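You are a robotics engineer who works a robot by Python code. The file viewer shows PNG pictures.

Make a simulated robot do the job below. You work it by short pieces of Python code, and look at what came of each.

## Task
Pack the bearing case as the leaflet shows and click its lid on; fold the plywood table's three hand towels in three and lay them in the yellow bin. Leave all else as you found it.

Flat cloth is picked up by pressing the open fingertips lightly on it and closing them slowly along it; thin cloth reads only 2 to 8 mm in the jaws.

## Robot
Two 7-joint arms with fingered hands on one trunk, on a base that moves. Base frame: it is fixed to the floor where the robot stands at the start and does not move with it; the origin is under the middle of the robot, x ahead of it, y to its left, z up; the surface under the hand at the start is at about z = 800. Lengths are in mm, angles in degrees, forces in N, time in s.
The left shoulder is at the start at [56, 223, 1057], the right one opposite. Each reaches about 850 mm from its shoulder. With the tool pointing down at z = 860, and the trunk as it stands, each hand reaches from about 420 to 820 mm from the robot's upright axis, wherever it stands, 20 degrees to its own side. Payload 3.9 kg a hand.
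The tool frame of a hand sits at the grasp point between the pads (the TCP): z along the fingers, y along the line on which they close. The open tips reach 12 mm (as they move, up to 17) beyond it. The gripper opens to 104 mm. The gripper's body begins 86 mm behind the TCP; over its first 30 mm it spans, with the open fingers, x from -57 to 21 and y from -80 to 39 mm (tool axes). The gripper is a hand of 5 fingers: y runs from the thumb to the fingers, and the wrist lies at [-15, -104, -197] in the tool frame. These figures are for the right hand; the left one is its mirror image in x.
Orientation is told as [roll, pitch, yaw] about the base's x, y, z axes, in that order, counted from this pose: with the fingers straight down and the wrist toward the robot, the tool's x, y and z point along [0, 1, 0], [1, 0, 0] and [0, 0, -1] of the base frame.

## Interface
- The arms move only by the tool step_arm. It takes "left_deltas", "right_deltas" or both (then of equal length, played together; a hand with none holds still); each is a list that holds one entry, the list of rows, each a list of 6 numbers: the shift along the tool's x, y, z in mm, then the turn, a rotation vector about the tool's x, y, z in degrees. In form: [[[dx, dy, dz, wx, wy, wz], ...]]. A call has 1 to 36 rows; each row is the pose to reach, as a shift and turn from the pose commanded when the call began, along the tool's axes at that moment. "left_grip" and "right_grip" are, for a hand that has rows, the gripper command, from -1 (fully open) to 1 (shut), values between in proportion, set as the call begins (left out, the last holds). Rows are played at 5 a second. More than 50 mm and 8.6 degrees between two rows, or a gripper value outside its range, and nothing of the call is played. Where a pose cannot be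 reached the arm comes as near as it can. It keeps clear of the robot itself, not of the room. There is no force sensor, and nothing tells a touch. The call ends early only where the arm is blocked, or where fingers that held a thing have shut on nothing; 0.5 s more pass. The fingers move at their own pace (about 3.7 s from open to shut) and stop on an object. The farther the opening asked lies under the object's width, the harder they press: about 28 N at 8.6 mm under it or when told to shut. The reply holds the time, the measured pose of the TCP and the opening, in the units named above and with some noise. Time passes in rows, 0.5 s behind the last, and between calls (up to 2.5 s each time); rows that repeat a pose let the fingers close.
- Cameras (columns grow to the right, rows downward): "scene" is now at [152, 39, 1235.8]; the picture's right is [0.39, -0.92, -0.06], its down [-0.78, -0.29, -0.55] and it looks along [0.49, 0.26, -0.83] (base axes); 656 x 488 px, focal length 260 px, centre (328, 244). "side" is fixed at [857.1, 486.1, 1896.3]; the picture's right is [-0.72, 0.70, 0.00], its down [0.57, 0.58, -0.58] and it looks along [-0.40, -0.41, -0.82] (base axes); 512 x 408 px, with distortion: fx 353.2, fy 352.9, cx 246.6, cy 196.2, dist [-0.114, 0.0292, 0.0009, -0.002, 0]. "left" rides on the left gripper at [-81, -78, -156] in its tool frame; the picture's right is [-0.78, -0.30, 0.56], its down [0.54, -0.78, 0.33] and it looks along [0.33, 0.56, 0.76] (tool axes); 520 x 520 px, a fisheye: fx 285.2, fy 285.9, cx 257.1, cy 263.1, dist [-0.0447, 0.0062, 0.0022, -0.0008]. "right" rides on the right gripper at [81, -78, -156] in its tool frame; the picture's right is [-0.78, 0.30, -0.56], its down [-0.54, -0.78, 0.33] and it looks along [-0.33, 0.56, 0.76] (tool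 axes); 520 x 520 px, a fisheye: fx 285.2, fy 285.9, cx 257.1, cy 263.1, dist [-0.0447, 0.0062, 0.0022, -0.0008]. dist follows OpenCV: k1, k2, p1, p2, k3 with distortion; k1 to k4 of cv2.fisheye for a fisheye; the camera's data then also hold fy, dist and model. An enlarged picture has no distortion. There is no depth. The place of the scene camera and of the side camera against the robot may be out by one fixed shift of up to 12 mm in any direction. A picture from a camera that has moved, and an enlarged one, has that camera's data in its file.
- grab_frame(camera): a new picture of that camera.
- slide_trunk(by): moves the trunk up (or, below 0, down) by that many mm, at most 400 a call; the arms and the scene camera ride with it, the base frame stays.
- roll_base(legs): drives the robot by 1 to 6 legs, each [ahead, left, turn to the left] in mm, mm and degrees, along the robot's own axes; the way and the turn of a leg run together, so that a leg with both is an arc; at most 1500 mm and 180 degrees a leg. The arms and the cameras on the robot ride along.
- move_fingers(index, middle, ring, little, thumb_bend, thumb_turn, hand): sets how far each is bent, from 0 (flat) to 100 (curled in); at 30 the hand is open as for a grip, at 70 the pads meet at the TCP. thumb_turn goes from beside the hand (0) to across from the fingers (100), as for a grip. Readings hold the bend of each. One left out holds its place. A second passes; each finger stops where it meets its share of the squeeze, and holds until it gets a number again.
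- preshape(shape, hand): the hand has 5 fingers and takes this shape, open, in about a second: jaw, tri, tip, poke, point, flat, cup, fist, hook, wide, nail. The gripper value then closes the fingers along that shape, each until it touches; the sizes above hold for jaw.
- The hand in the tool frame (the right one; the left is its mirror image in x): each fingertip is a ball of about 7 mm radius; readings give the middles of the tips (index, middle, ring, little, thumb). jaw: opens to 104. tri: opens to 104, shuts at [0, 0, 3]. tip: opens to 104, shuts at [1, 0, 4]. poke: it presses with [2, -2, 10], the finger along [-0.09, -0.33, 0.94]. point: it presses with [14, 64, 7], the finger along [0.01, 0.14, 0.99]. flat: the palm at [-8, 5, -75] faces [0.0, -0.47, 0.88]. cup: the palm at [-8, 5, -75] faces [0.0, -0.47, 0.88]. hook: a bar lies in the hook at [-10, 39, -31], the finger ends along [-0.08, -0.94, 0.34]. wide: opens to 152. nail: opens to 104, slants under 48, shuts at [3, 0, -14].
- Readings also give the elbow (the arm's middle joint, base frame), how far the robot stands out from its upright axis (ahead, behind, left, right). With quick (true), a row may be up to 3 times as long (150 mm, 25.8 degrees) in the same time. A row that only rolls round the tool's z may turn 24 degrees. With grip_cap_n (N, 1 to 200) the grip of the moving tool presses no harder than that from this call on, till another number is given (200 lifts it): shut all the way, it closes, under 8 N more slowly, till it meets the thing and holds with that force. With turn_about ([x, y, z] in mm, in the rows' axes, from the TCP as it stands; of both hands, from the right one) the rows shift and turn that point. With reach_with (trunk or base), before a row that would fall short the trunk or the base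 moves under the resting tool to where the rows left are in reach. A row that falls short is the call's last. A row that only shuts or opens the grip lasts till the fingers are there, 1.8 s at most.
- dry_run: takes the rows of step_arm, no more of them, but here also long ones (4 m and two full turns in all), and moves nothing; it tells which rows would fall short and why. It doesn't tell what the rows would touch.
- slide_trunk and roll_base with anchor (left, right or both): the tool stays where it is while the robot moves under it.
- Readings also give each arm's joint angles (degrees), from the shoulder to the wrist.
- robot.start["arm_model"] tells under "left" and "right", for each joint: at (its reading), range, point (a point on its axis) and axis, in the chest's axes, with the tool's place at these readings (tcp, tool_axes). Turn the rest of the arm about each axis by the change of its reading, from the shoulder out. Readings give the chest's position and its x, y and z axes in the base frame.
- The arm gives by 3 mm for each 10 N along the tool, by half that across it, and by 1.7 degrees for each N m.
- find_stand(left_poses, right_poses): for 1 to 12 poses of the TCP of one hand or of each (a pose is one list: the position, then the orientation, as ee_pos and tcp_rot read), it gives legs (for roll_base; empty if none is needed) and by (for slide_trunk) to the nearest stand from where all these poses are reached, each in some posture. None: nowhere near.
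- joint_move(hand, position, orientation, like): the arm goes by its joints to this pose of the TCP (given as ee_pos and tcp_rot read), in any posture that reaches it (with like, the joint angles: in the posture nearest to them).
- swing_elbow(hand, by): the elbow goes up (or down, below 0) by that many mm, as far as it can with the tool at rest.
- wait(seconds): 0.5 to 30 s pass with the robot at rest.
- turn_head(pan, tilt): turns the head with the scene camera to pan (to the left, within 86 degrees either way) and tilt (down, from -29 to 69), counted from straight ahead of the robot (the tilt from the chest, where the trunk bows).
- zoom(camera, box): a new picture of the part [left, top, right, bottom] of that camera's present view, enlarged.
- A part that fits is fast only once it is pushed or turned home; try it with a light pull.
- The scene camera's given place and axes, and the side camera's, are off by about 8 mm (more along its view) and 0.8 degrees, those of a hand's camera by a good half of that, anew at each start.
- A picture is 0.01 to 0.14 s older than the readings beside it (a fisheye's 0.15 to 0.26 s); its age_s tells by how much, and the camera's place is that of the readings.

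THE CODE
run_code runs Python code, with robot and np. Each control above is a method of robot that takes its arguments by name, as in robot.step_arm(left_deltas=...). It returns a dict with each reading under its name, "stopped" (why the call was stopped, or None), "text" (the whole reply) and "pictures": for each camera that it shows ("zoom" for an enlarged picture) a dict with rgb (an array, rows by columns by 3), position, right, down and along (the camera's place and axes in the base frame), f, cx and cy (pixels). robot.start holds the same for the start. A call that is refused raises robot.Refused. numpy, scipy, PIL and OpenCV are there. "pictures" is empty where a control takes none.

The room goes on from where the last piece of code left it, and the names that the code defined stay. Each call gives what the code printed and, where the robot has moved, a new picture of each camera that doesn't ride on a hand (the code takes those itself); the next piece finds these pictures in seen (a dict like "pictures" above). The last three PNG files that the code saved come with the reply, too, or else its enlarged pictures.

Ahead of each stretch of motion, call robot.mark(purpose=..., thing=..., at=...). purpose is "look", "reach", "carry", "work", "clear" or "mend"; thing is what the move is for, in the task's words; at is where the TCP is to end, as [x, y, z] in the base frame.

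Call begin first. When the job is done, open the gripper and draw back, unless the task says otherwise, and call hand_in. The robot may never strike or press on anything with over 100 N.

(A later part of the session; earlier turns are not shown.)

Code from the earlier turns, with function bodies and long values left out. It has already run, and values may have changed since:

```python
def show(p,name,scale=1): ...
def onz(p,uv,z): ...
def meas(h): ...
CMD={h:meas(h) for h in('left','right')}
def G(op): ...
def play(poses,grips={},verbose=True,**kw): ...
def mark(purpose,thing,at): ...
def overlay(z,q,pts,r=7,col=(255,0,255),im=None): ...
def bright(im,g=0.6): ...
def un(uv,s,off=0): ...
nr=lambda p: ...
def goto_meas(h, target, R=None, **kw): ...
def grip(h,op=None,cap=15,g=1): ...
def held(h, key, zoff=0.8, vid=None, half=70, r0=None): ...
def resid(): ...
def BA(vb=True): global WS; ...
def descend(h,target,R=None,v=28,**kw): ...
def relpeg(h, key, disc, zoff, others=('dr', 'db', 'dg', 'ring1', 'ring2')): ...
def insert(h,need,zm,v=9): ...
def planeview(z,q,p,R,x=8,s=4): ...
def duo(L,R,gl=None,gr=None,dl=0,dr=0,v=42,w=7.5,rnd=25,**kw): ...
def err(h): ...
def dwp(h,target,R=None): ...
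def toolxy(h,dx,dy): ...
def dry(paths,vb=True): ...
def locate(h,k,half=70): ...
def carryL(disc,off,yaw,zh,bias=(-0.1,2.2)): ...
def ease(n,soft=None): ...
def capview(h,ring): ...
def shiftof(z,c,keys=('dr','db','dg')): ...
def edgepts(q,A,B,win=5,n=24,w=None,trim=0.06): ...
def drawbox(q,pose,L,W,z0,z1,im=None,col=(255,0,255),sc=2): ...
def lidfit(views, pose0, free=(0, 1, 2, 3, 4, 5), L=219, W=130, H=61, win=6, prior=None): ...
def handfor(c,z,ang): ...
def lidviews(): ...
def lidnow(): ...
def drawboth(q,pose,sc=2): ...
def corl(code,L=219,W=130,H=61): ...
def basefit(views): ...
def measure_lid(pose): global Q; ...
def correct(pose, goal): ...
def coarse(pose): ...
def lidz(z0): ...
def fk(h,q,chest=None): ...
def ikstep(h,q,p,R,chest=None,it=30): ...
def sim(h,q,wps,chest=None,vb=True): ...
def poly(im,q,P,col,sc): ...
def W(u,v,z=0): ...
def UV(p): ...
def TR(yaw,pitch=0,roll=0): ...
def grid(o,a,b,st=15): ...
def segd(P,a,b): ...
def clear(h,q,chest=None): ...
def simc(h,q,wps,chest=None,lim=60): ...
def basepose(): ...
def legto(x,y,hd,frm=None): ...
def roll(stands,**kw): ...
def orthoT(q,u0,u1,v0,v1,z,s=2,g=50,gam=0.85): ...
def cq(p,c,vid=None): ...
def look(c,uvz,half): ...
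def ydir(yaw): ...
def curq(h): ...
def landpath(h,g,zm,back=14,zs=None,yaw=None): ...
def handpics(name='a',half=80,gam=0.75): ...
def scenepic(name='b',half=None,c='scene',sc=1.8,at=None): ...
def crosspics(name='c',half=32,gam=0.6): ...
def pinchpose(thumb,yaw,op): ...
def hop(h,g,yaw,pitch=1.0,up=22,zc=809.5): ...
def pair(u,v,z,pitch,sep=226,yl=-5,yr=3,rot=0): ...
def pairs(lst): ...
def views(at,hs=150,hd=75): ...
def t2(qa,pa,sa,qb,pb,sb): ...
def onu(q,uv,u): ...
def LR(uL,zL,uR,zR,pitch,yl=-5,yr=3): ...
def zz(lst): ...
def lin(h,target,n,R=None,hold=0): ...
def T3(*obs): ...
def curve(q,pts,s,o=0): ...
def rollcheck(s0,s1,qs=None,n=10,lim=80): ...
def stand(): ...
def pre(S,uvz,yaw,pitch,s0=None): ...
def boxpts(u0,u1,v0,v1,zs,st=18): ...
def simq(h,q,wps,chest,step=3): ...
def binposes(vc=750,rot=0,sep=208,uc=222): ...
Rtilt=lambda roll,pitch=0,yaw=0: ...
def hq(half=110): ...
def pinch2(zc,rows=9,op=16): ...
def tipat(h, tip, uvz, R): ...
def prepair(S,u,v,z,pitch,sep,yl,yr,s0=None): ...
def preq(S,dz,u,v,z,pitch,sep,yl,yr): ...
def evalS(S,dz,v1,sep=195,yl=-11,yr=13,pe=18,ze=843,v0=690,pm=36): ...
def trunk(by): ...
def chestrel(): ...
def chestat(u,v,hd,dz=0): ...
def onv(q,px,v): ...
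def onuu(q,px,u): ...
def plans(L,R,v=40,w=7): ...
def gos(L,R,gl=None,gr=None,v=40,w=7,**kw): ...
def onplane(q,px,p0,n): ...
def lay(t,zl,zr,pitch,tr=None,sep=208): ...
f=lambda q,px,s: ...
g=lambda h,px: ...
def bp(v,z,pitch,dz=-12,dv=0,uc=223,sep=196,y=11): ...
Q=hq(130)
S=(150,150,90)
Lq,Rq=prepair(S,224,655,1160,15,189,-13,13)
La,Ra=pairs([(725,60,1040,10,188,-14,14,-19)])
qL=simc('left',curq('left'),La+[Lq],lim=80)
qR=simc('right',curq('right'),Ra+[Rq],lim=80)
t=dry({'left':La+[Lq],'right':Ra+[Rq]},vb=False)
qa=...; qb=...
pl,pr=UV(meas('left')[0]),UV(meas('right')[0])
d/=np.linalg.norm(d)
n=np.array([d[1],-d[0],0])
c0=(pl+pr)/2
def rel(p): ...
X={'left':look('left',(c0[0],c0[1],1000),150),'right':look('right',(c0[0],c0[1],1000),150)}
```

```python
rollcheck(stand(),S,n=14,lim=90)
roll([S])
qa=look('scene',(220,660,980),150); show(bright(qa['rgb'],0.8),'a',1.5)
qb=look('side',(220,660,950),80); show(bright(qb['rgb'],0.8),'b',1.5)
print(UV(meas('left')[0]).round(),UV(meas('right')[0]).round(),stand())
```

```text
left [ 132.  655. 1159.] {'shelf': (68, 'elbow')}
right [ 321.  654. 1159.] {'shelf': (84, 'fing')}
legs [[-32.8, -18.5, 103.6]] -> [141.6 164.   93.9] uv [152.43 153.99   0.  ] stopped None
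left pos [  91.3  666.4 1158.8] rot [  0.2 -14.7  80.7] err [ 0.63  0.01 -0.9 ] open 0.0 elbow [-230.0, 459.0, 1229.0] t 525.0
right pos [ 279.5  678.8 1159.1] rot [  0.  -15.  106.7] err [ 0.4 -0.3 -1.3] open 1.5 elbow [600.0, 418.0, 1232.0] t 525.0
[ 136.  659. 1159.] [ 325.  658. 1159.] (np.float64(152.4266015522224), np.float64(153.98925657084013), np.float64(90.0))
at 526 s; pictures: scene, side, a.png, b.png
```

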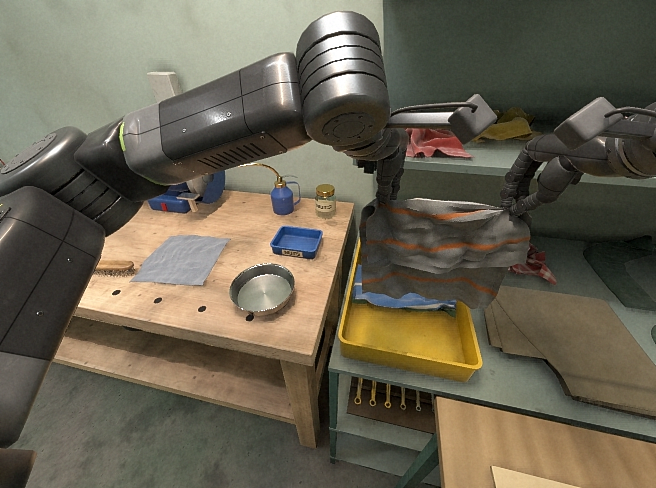

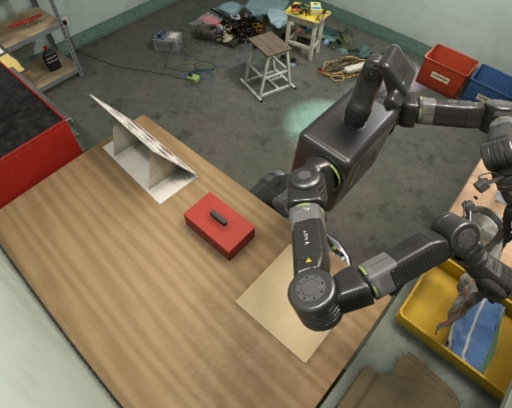

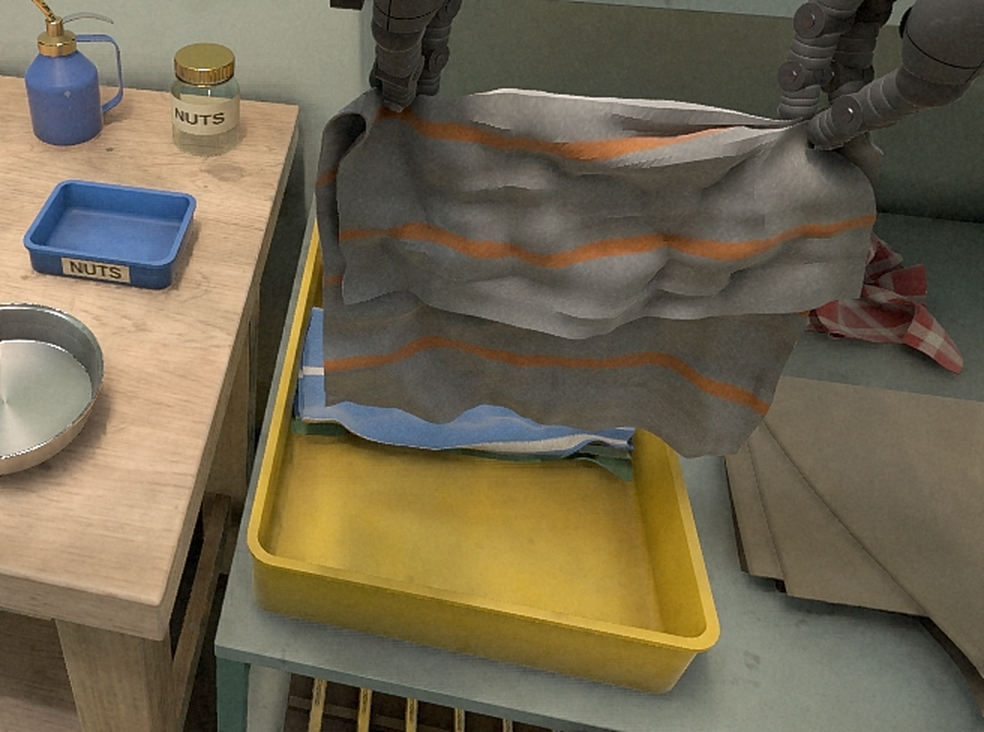

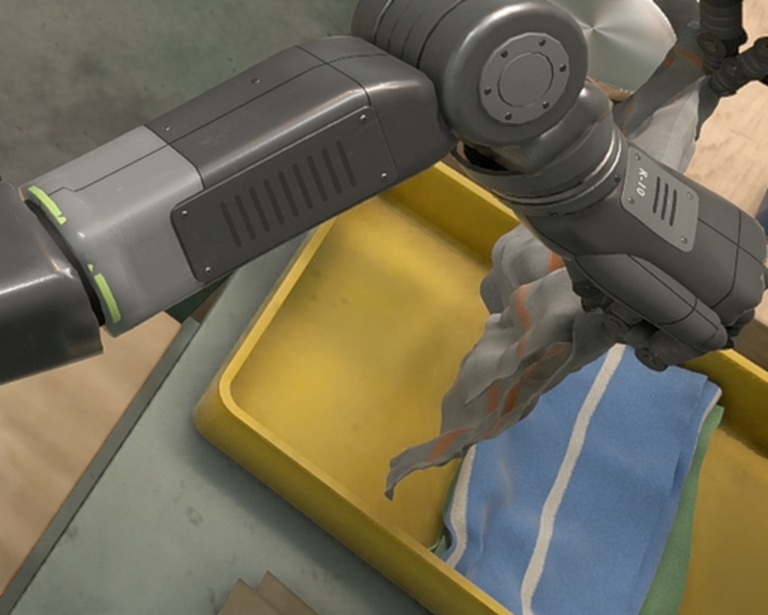

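```python
for nm,px in [('rim near-left outer',(247,535)),('left mid',(288,330)),('near mid outer',(470,605)),('near mid inner',(470,595)),('right near outer',(719,635)),('right mid',(680,460))]:
    print(nm,UV(onz(qa,un(px,1.5,0),875)).round())
print('green corner R',UV(onz(qa,un((632,479),1.5,0),806)).round(), 'stack near edge',[UV(onz(qa,un(p,1.5,0),z)).round() for p,z in [((295,434),815),((400,449),828),((530,460),815)]])
print('side: rim',[UV(onz(qb,un(p,1.5,0),875)).round()[:2] for p in [(218,395),(480,605),(760,360)]])
print('bottom R');T3((qa,(725,456),1.5,0),(qb,(390,499),1.5,0))
for nm,px in [('L corner',(327,405)),('L top',(322,130)),('R short',(862,295)),('R top',(882,150)),('mid bottom',(440,425)),('bottom2',(560,430))]: print(nm,onv(qa,un(px,1.5,0),672).round(),onv(qa,un(px,1.5,0),650).round())
```

```text
rim near-left outer [ 87. 576. 875.]
left mid [ 86. 763. 875.]
near mid outer [224. 558. 875.]
near mid inner [224. 564. 875.]
right near outer [362. 569. 875.]
right mid [365. 693. 875.]
green corner R [358. 727. 806.] stack near edge [array([102., 709., 815.]), array([183., 701., 828.]), array([281., 722., 815.])]
side: rim [array([353., 565.]), array([362., 752.]), array([ 77., 834.])]
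bottom R
[368.1 665.8 923.2] [5.1, 5.1]
L corner [125. 672. 898.] [126. 650. 923.]
L top [ 107.  672. 1117.] [ 108.  650. 1130.]
R short [ 396.  672. 1051.] [ 381.  650. 1068.]
R top [ 368.  672. 1137.] [ 355.  650. 1149.]
mid bottom [202. 672. 896.] [199. 650. 921.]
bottom2 [277. 672. 910.] [269. 650. 934.]
at 526 s; pictures: none, as the robot has not moved
```

```python
P=[bp(680,1100,18,dz=-7,uc=219,sep=189,y=13),bp(694,1054,18,dz=-7,uc=219,sep=189,y=13),bp(640,992,14,dz=-7,uc=220,sep=189,y=13),bp(581,932,8,dz=-7,uc=221,sep=189,y=14),
   bp(630,905,3,dz=-5,uc=222,sep=189,y=15),bp(668,876,0,dz=-3,uc=223,sep=189,y=16),bp(697,846,-3,dz=0,uc=224,sep=189,y=16)]
L2=[p[0] for p in P]; R2=[p[1] for p in P]
simc('left',curq('left'),L2,lim=50); simc('right',curq('right'),R2,lim=50)
t=dry({'left':L2,'right':R2},vb=False); print(t[:400])
if 'every row' in t:
    mark('work','grey towel',W(221,581,930))
    gos(L2[:2],R2[:2],v=26)
    qa=look('scene',(225,690,900),120); show(bright(qa['rgb'],0.8),'a',1.5)
    qb=look('side',(225,690,860),65); show(bright(qb['rgb'],0.8),'b',1.5)
```

```text
l [ 124.  680. 1100.] err 0/0 0 elb [-217.  471. 1190.] q [ 97  30 -78 112  48 -81  68] {}
l [ 124.  694. 1054.] err 0/0 0 elb [-218.  472. 1164.] q [ 92  31 -81 111  42 -77  70] {}
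l [126. 640. 992.] err 0/0 0 elb [-223.  468. 1136.] q [ 87  32 -85 120  38 -81  77] {}
l [126. 581. 932.] err 0/0 0 elb [-223.  464. 1107.] q [ 82  32 -89 127  35 -85  82] {'bin': (38, 'thumb')}
l [128. 630. 905.] err 0/0 0 elb [-215.  467. 1103.] q [ 81  30 -89 113  41 -76  73] {'bin': (30, 'thumb')}
l [128. 668. 876.] err 0/0 0 elb [-200.  473. 1095.] q [ 80  27 -90 101  44 -69  66] {'bin': (23, 'thumb')}
l [130. 697. 846.] err 0/0 0 elb [-181.  478. 1086.] q [ 78  24 -90  90  48 -64  60] {'bin': (16, 'palm'), 'bench2': (36, 'palm')}
r [ 314.  680. 1093.] err 0/0 0 elb [ 629.  387. 1200.] q [ 103   53  -86  118 -124   66 -120] {}
r [ 314.  694. 1047.] err 0/0 0 elb [ 627.  392. 1180.] q [  98   53  -88  117 -131   62 -118] {}
r [314. 640. 985.] err 0/0 0 elb [ 640.  376. 1158.] q [  92   57  -91  127 -138   64 -111] {}
r [316. 581. 925.] err 0/0 0 elb [ 648.  364. 1138.] q [  86   59  -95  134 -143   66 -107] {'bin': (31, 'thumb')}
r [317. 630. 900.] err 0/0 0 elb [ 629.  389. 1136.] q [  87   53  -97  120 -135   60 -116] {'bin': (17, 'thumb')}
r [318. 668. 873.] err 0/0 0 elb [ 610.  409. 1129.] q [  86   48  -98  108 -130   55 -123] {'bin': (6, 'thumb')}
r [318. 697. 846.] err 0/0 0 elb [ 589.  427. 1121.] q [  84   43  -99   97 -125   52 -129] {'bin': (3, 'thumb')}
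every row is in reach
left fingertips at the last pose, as now bent (base frame): [[92.0, 701.0, 842.0], [72.0, 705.0, 842.0], [57.0, 707.0, 910.0], [45.0, 710.0, 916.0], [81.0, 697.0, 841.0]]
right fingertips at the last pose, as now bent (base frame): [[260.0, 720.0, 840.0], [280.0, 721.0, 844.0], [295.0, 724.0, 910.0], [307.0, 727.0, 916.0], [271.0, 709.0, 843.0]]
left pos [  76.8  700.5 1053.4] rot [  0.2 -17.9  80.9] err [-0.21 -0.36 -0.6 ] open 0.0 elbow [-250.0, 456.0, 1163.0] t 527.9
right pos [ 265.8  712.9 1045.7] rot [  0.1 -17.7 106.6] err [ 0.23 -0.82 -1.3 ] open 1.5 elbow [597.0, 431.0, 1179.0] t 527.9
at 529 s; pictures: scene, side, a.png, b.png
```

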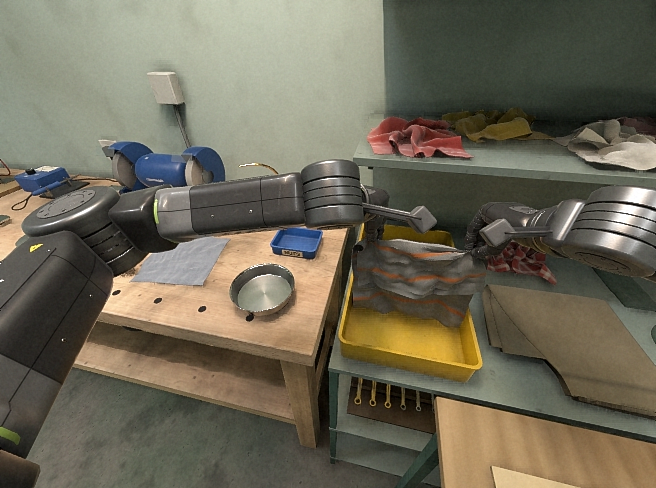

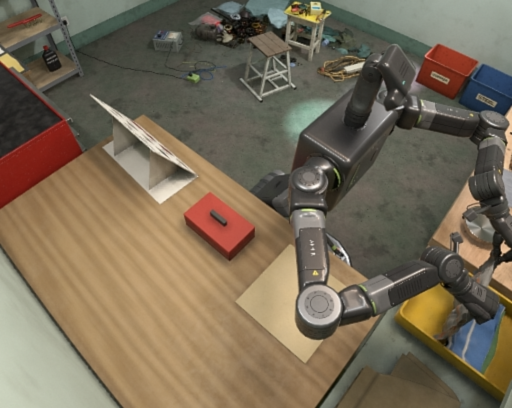

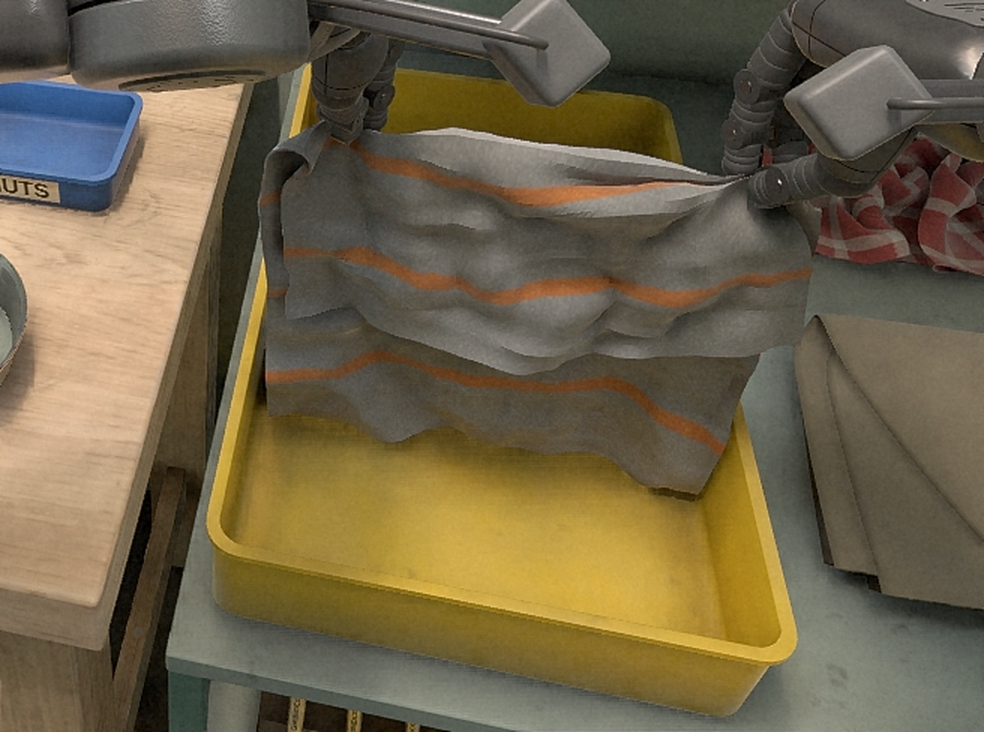

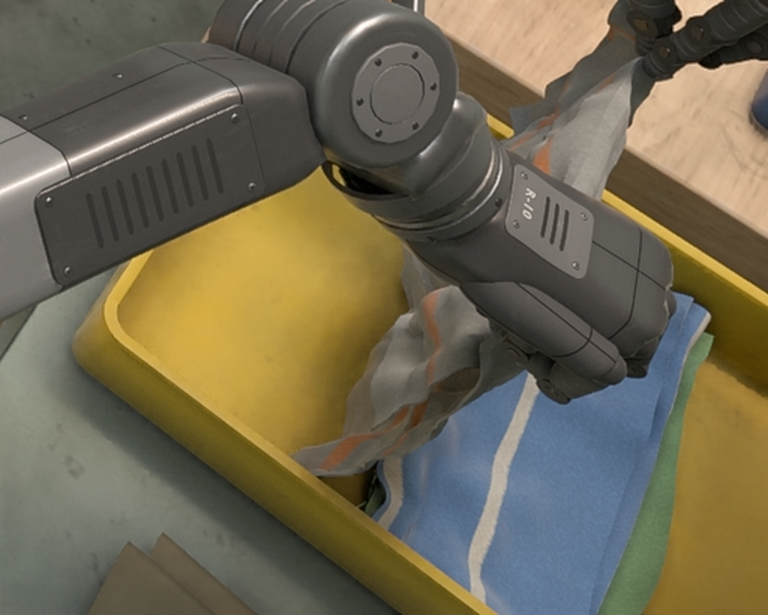

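```python
X={'left':look('left',(260,695,830),110),'right':look('right',(190,695,830),110)}
show(np.hstack([bright(X['left']['rgb'],0.7),bright(X['right']['rgb'],0.7)]),'c',1.3)
print([UV(onz(qa,un(p,1.5,0),805)).round()[:2] for p in [(268,415),(330,420),(395,442),(440,430),(520,450),(600,458),(650,487),(698,494)]])
print('st5 R');T3((qa,(722,452),1.5,0),(qb,(318,472),1.5,0))
a=look('side',(330,690,830),25); show(bright(a['rgb'],0.7),'a',1.3)
```

```text
[array([105., 699.]), array([143., 704.]), array([184., 695.]), array([211., 710.]), array([259., 705.]), array([306., 709.]), array([333., 694.]), array([360., 695.])]
st5 R
[349.7 686.7 866.7] [7.3, 7.3]
at 529 s; pictures: c.png, a.png
```

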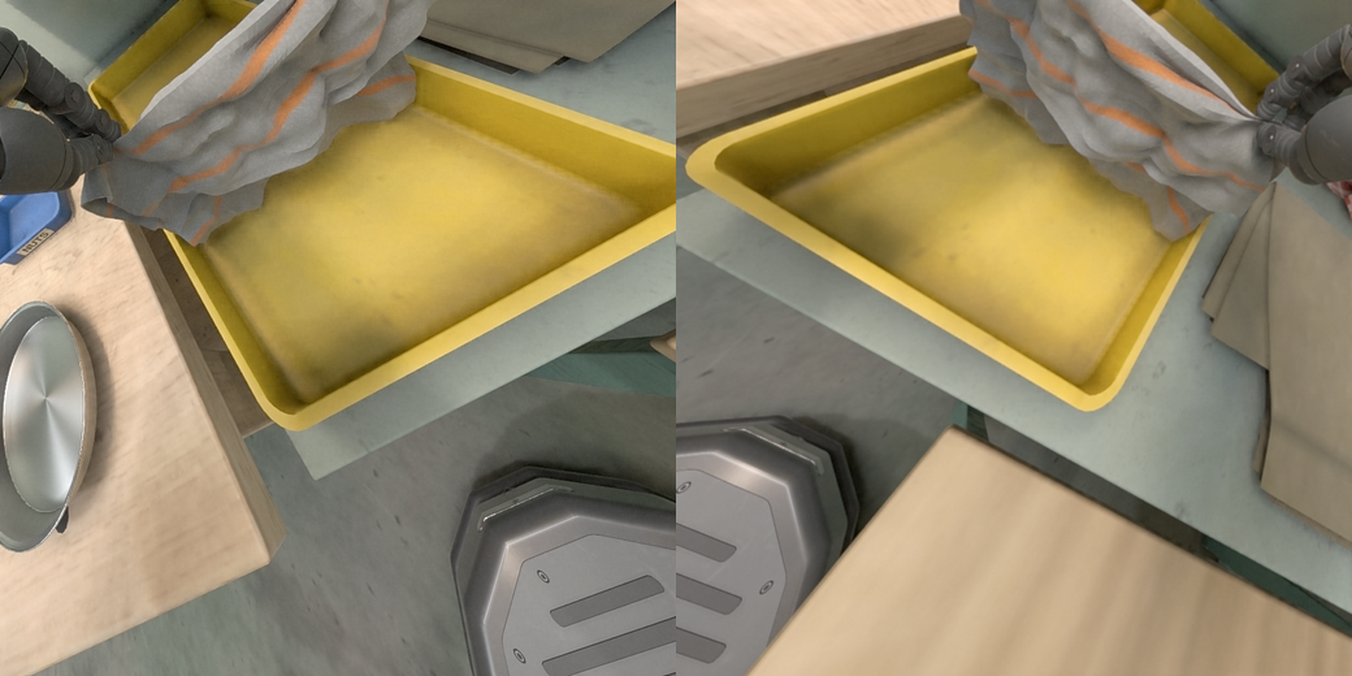

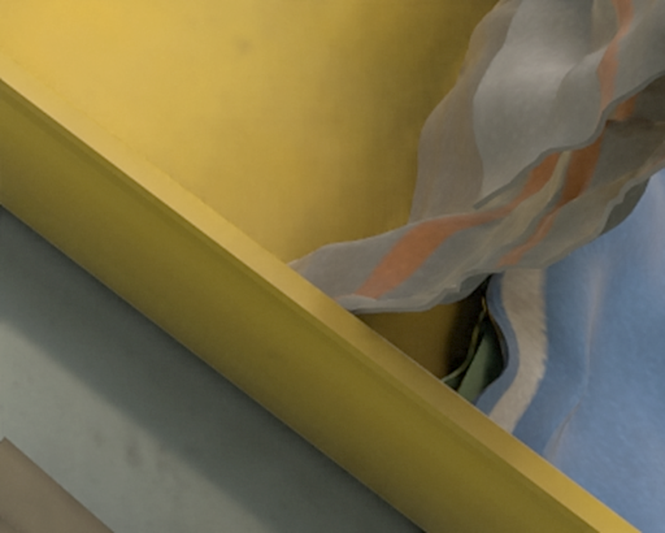

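```python
P=[bp(668,1038,17,dz=-7,uc=219,sep=189,y=13),bp(628,990,14,dz=-7,uc=220,sep=189,y=13),bp(579,930,8,dz=-6,uc=221,sep=189,y=14)]
L2=[p[0] for p in P]; R2=[p[1] for p in P]
gos(L2,R2,v=22)
qa=look('scene',(225,650,870),120); show(bright(qa['rgb'],0.8),'a',1.5)
qb=look('side',(225,650,840),60); show(bright(qb['rgb'],0.8),'b',1.7)
X={'left':look('left',(240,620,850),150),'right':look('right',(210,620,850),150)}
show(np.hstack([bright(X['left']['rgb'],0.7),bright(X['right']['rgb'],0.7)]),'c',1.3)
```

```text
left pos [ 86.4 585.4 929.3] rot [ 0.3 -7.6 80.1] err [-0.43 -0.86 -0.7 ] open 0.0 elbow [-253.0, 449.0, 1106.0] t 531.0
right pos [275.7 598.2 923. ] rot [ -0.1  -7.9 107.6] err [ 0.31 -0.92 -1.  ] open 1.5 elbow [621.0, 403.0, 1137.0] t 531.0
at 531 s; pictures: scene, side, a.png, b.png, c.png
```

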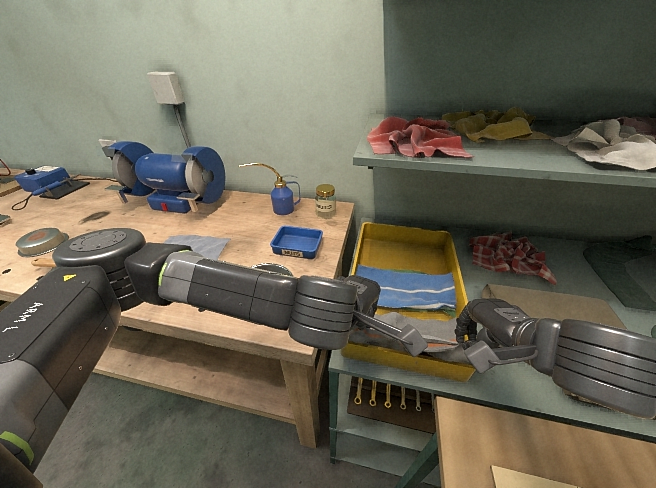

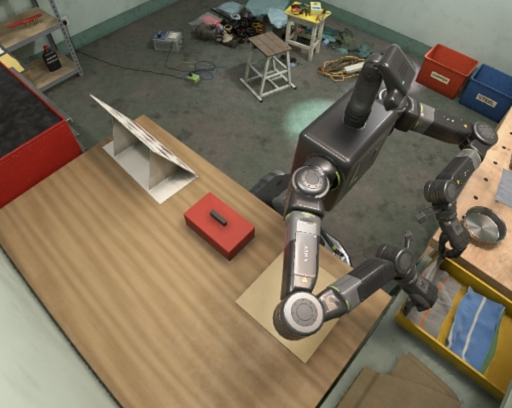

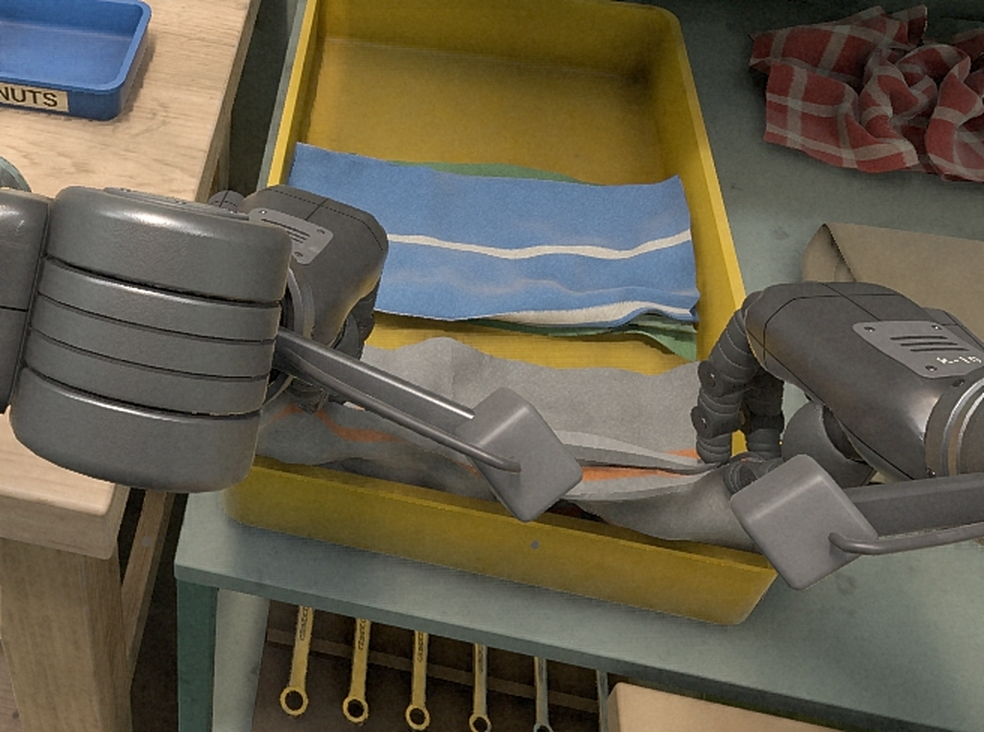

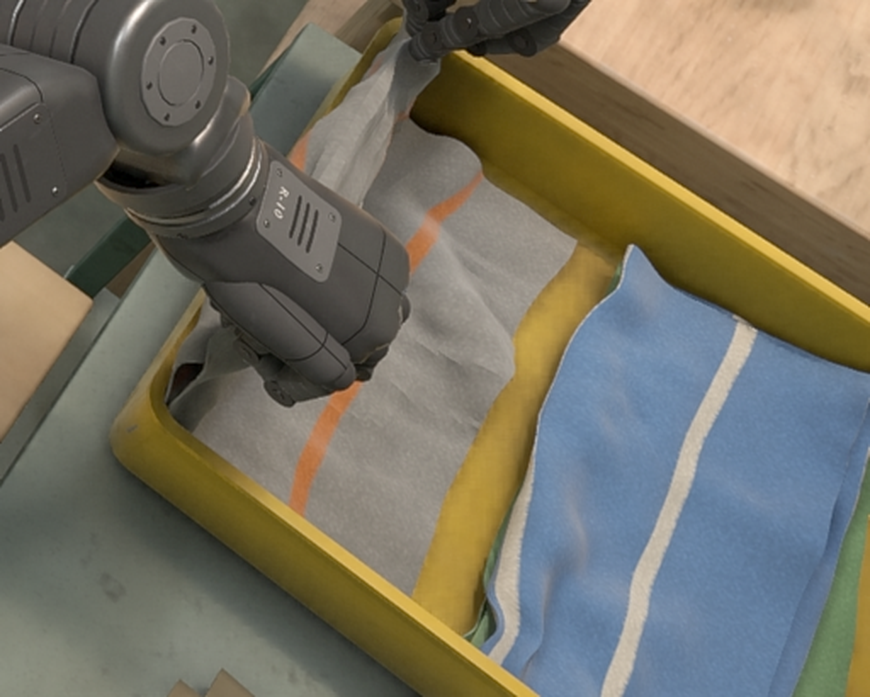

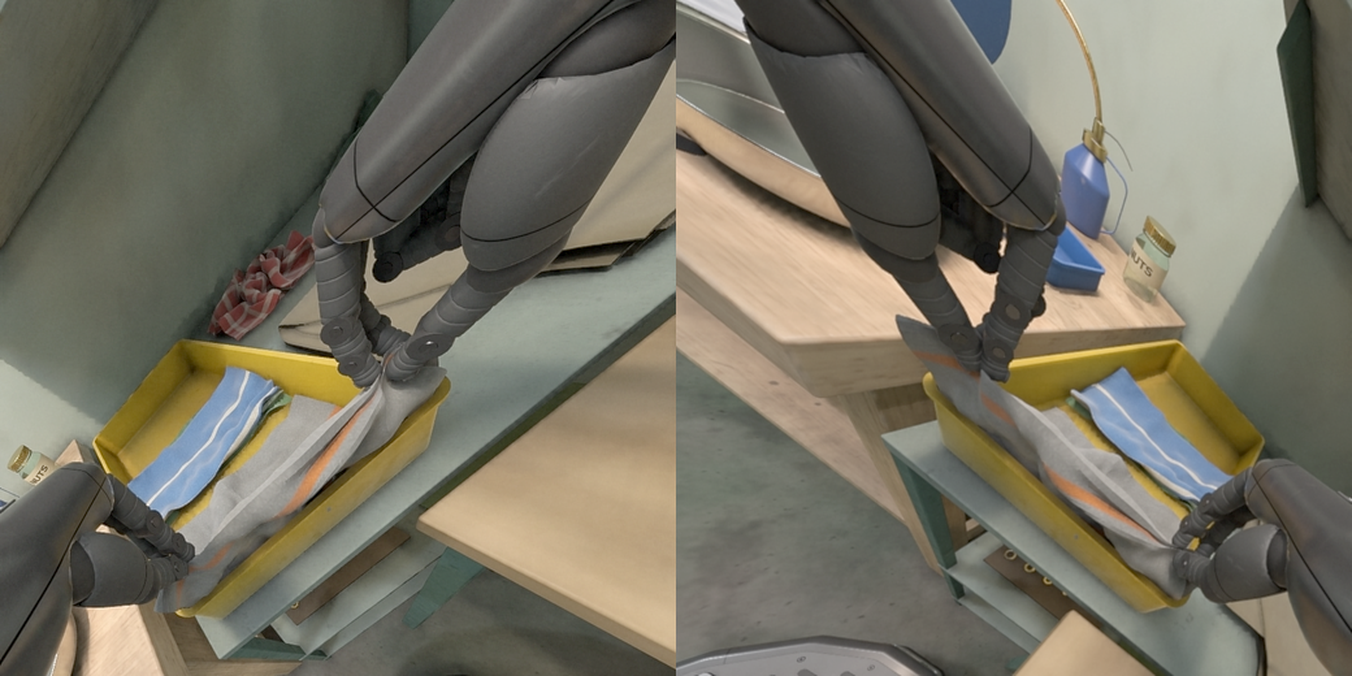

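```python
print([UV(onz(qa,un(p,1.5,0),808)).round()[:2] for p in [(366,347),(445,338),(520,362),(600,366),(650,375),(695,363)]])
print([UV(onz(qb,un(p,1.7,0),808)).round()[:2] for p in [(578,241),(516,335),(513,375),(470,455),(414,592)]],'st5',[UV(onz(qb,un(p,1.7,0),808)).round()[:2] for p in [(480,177),(410,255),(298,505)]])
```

```text
[array([161., 691.]), array([209., 708.]), array([253., 700.]), array([300., 707.]), array([329., 706.]), array([356., 721.])]
[array([ 95., 698.]), array([163., 694.]), array([184., 701.]), array([235., 701.]), array([313., 708.])] st5 [array([ 95., 646.]), array([159., 637.]), array([313., 650.])]
at 531 s; pictures: none, as the robot has not moved
```

```python
P=[bp(628,905,3,dz=-4,dv=2,uc=222,sep=189,y=15),bp(667,876,0,dz=-2,dv=4,uc=223,sep=189,y=16),bp(694,844,-3,dz=0,dv=7,uc=224,sep=189,y=16)]
L2=[p[0] for p in P]; R2=[p[1] for p in P]
mark('work','grey towel',W(224,697,844))
gos(L2,R2,v=20)
qa=look('scene',(225,670,840),105); show(bright(qa['rgb'],0.8),'a',1.5)
qb=look('side',(225,650,840),60); show(bright(qb['rgb'],0.8),'b',1.7)
Q=hq(170); show(np.hstack([bright(Q['left']['rgb'],0.7),bright(Q['right']['rgb'],0.7)]),'c',1.3)
```

```text
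left pos [ 81.7 700.  842.9] rot [ 0.2  3.3 78. ] err [-0.3 -1.2 -1.1] open 0.0 elbow [-215.0, 463.0, 1083.0] t 533.2
right pos [270.  720.1 842.5] rot [  0.1   3.2 109.7] err [-0.08 -0.94 -1.5 ] open 1.5 elbow [555.0, 465.0, 1121.0] t 533.2
at 535 s; pictures: scene, side, a.png, b.png, c.png
```

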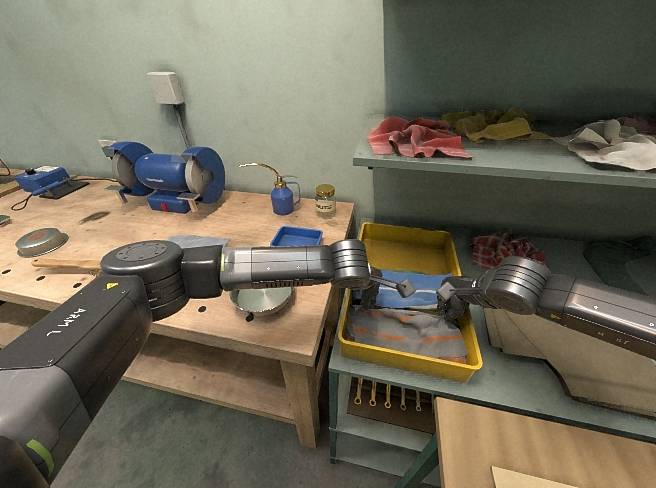

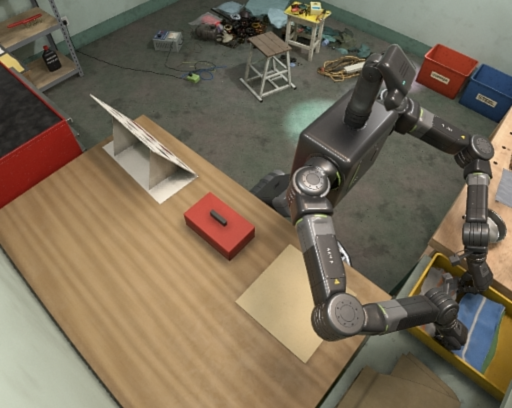

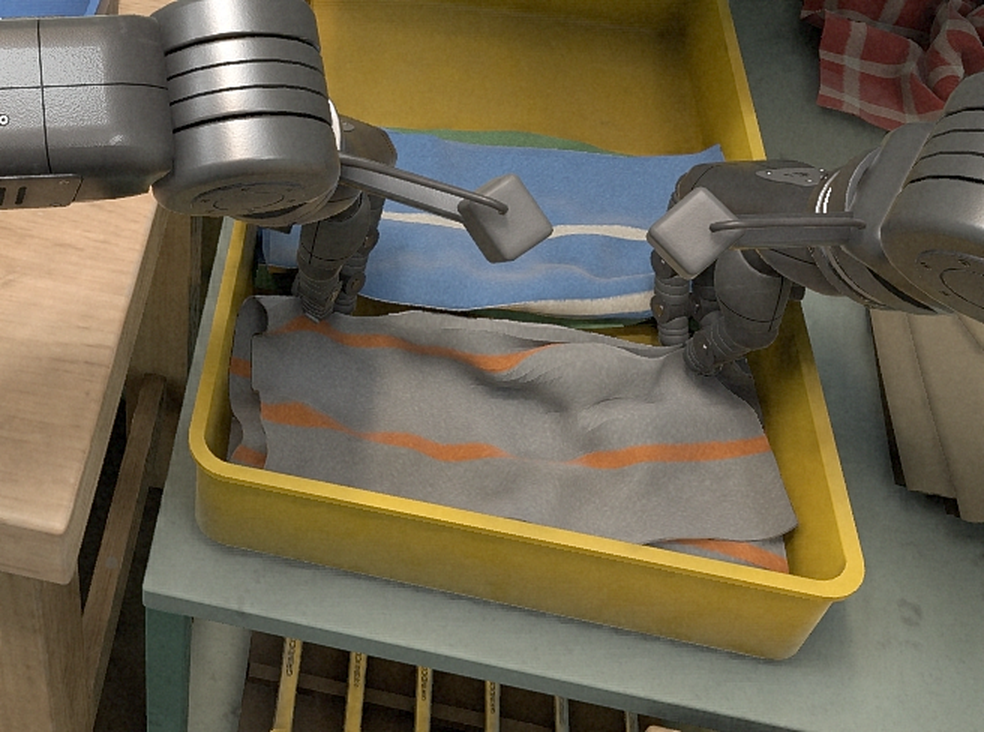

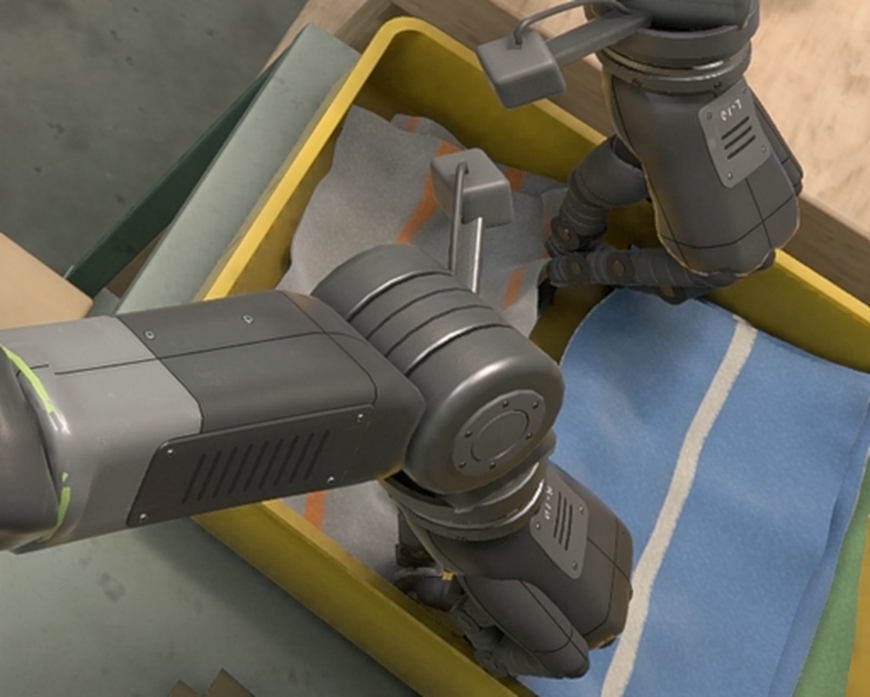

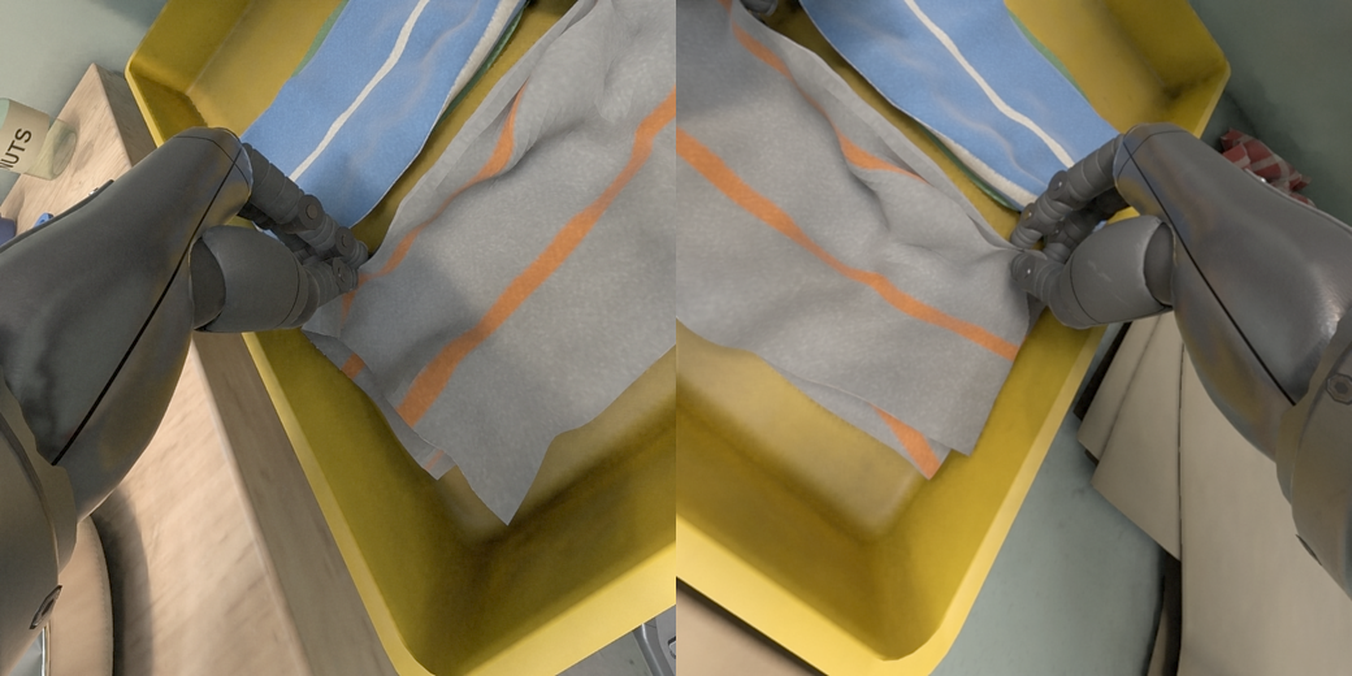

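```python
gz=lambda h,px,z:UV(onz(Q[h],un(px,1.3,0 if h=='left' else 676),z))[:2].round().tolist()
print('L lower fold',gz('left',(437,478),812),'top corner',gz('left',(508,524),812),'top edge',gz('left',(560,432),815),gz('left',(670,350),815))
print('R lower fold',gz('right',(930,478),812),gz('right',(830,410),810),'top corner',gz('right',(970,455),822),'top edge',gz('right',(750,350),815))
a=look('side',(150,690,825),25); show(bright(a['rgb'],0.7),'a',1.4)
X={'left':look('left',(280,705,820),60),'right':look('right',(170,705,820),60)}
show(np.hstack([bright(X['left']['rgb'],0.7),bright(X['right']['rgb'],0.7)]),'c',1.3)
```

```text
L lower fold [97.0, 598.0] top corner [111.0, 573.0] top edge [153.0, 586.0] [203.0, 585.0]
R lower fold [353.0, 598.0] [296.0, 594.0] top corner [359.0, 615.0] top edge [255.0, 594.0]
at 537 s; pictures: a.png, c.png
```

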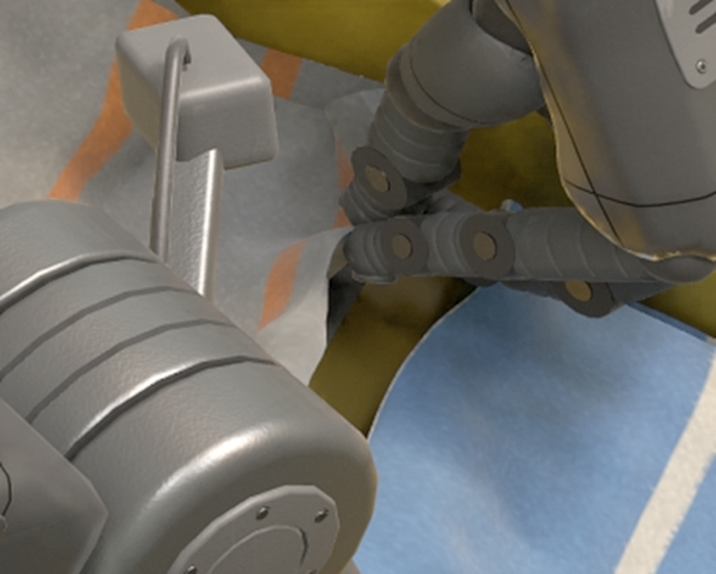

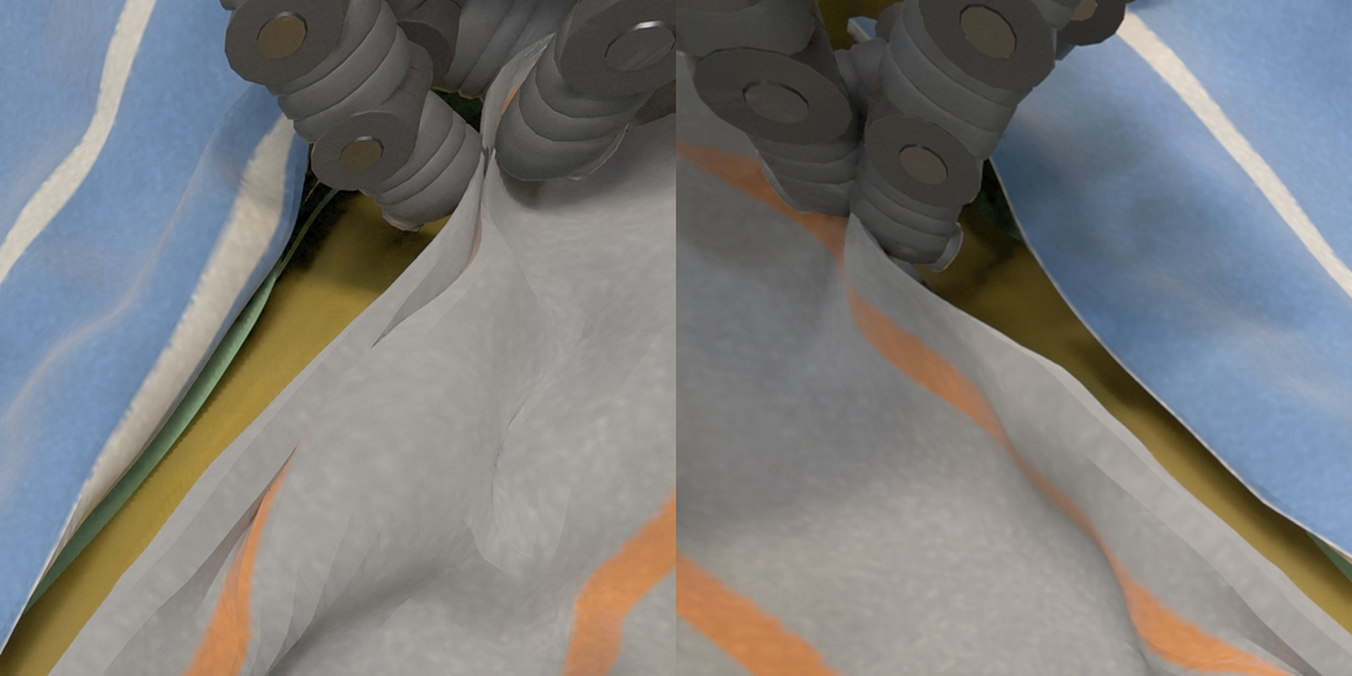

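```python
mark('clear','grey towel',W(215,640,1010))
La=lin('left',CMD['left'][0]+W(0,4,0),2,hold=1); Ra=lin('right',CMD['right'][0]+W(0,3,0),2,hold=1)
La+=[(La[-1][0]+[0,0,z],La[-1][1]) for z in (2,5,10)]; Ra+=[(Ra[-1][0]+[0,0,z],Ra[-1][1]) for z in (2,5,10)]
play({'left':La,'right':Ra},{'left':G(24),'right':G(24)},verbose=False)
L7,R7=pairs([(224,698,905,2,196,-15,15,90),(210,640,1020,10,300,-8,8,90)])
t=dry({'left':L7,'right':R7},vb=False); print(t[:60])
gos(L7,R7,gl=G(60),gr=G(60),v=32)
qa=look('scene',(225,710,830),105); show(bright(qa['rgb'],0.8),'a',1.5)
qb=look('side',(225,710,830),65); show(bright(qb['rgb'],0.8),'b',1.7)
X={'left':look('left',(225,690,820),130),'right':look('right',(225,690,820),130)}
show(np.hstack([bright(X['left']['rgb'],0.7),bright(X['right']['rgb'],0.7)]),'c',1.3)
```

```text
every row is in reach
left fingertips at the last pose, as n
left pos [  16.2  642.6 1019.1] rot [ 0.2 -9.7 85.7] err [-0.13  0.   -0.9 ] open 58.8 elbow [-298.0, 422.0, 1159.0] t 540.9
right pos [ 315.9  663.2 1019.1] rot [  0.1  -9.9 101.8] err [ 0.26  0.2  -0.9 ] open 57.7 elbow [628.0, 394.0, 1181.0] t 540.9
at 541 s; pictures: scene, side, a.png, b.png, c.png
```

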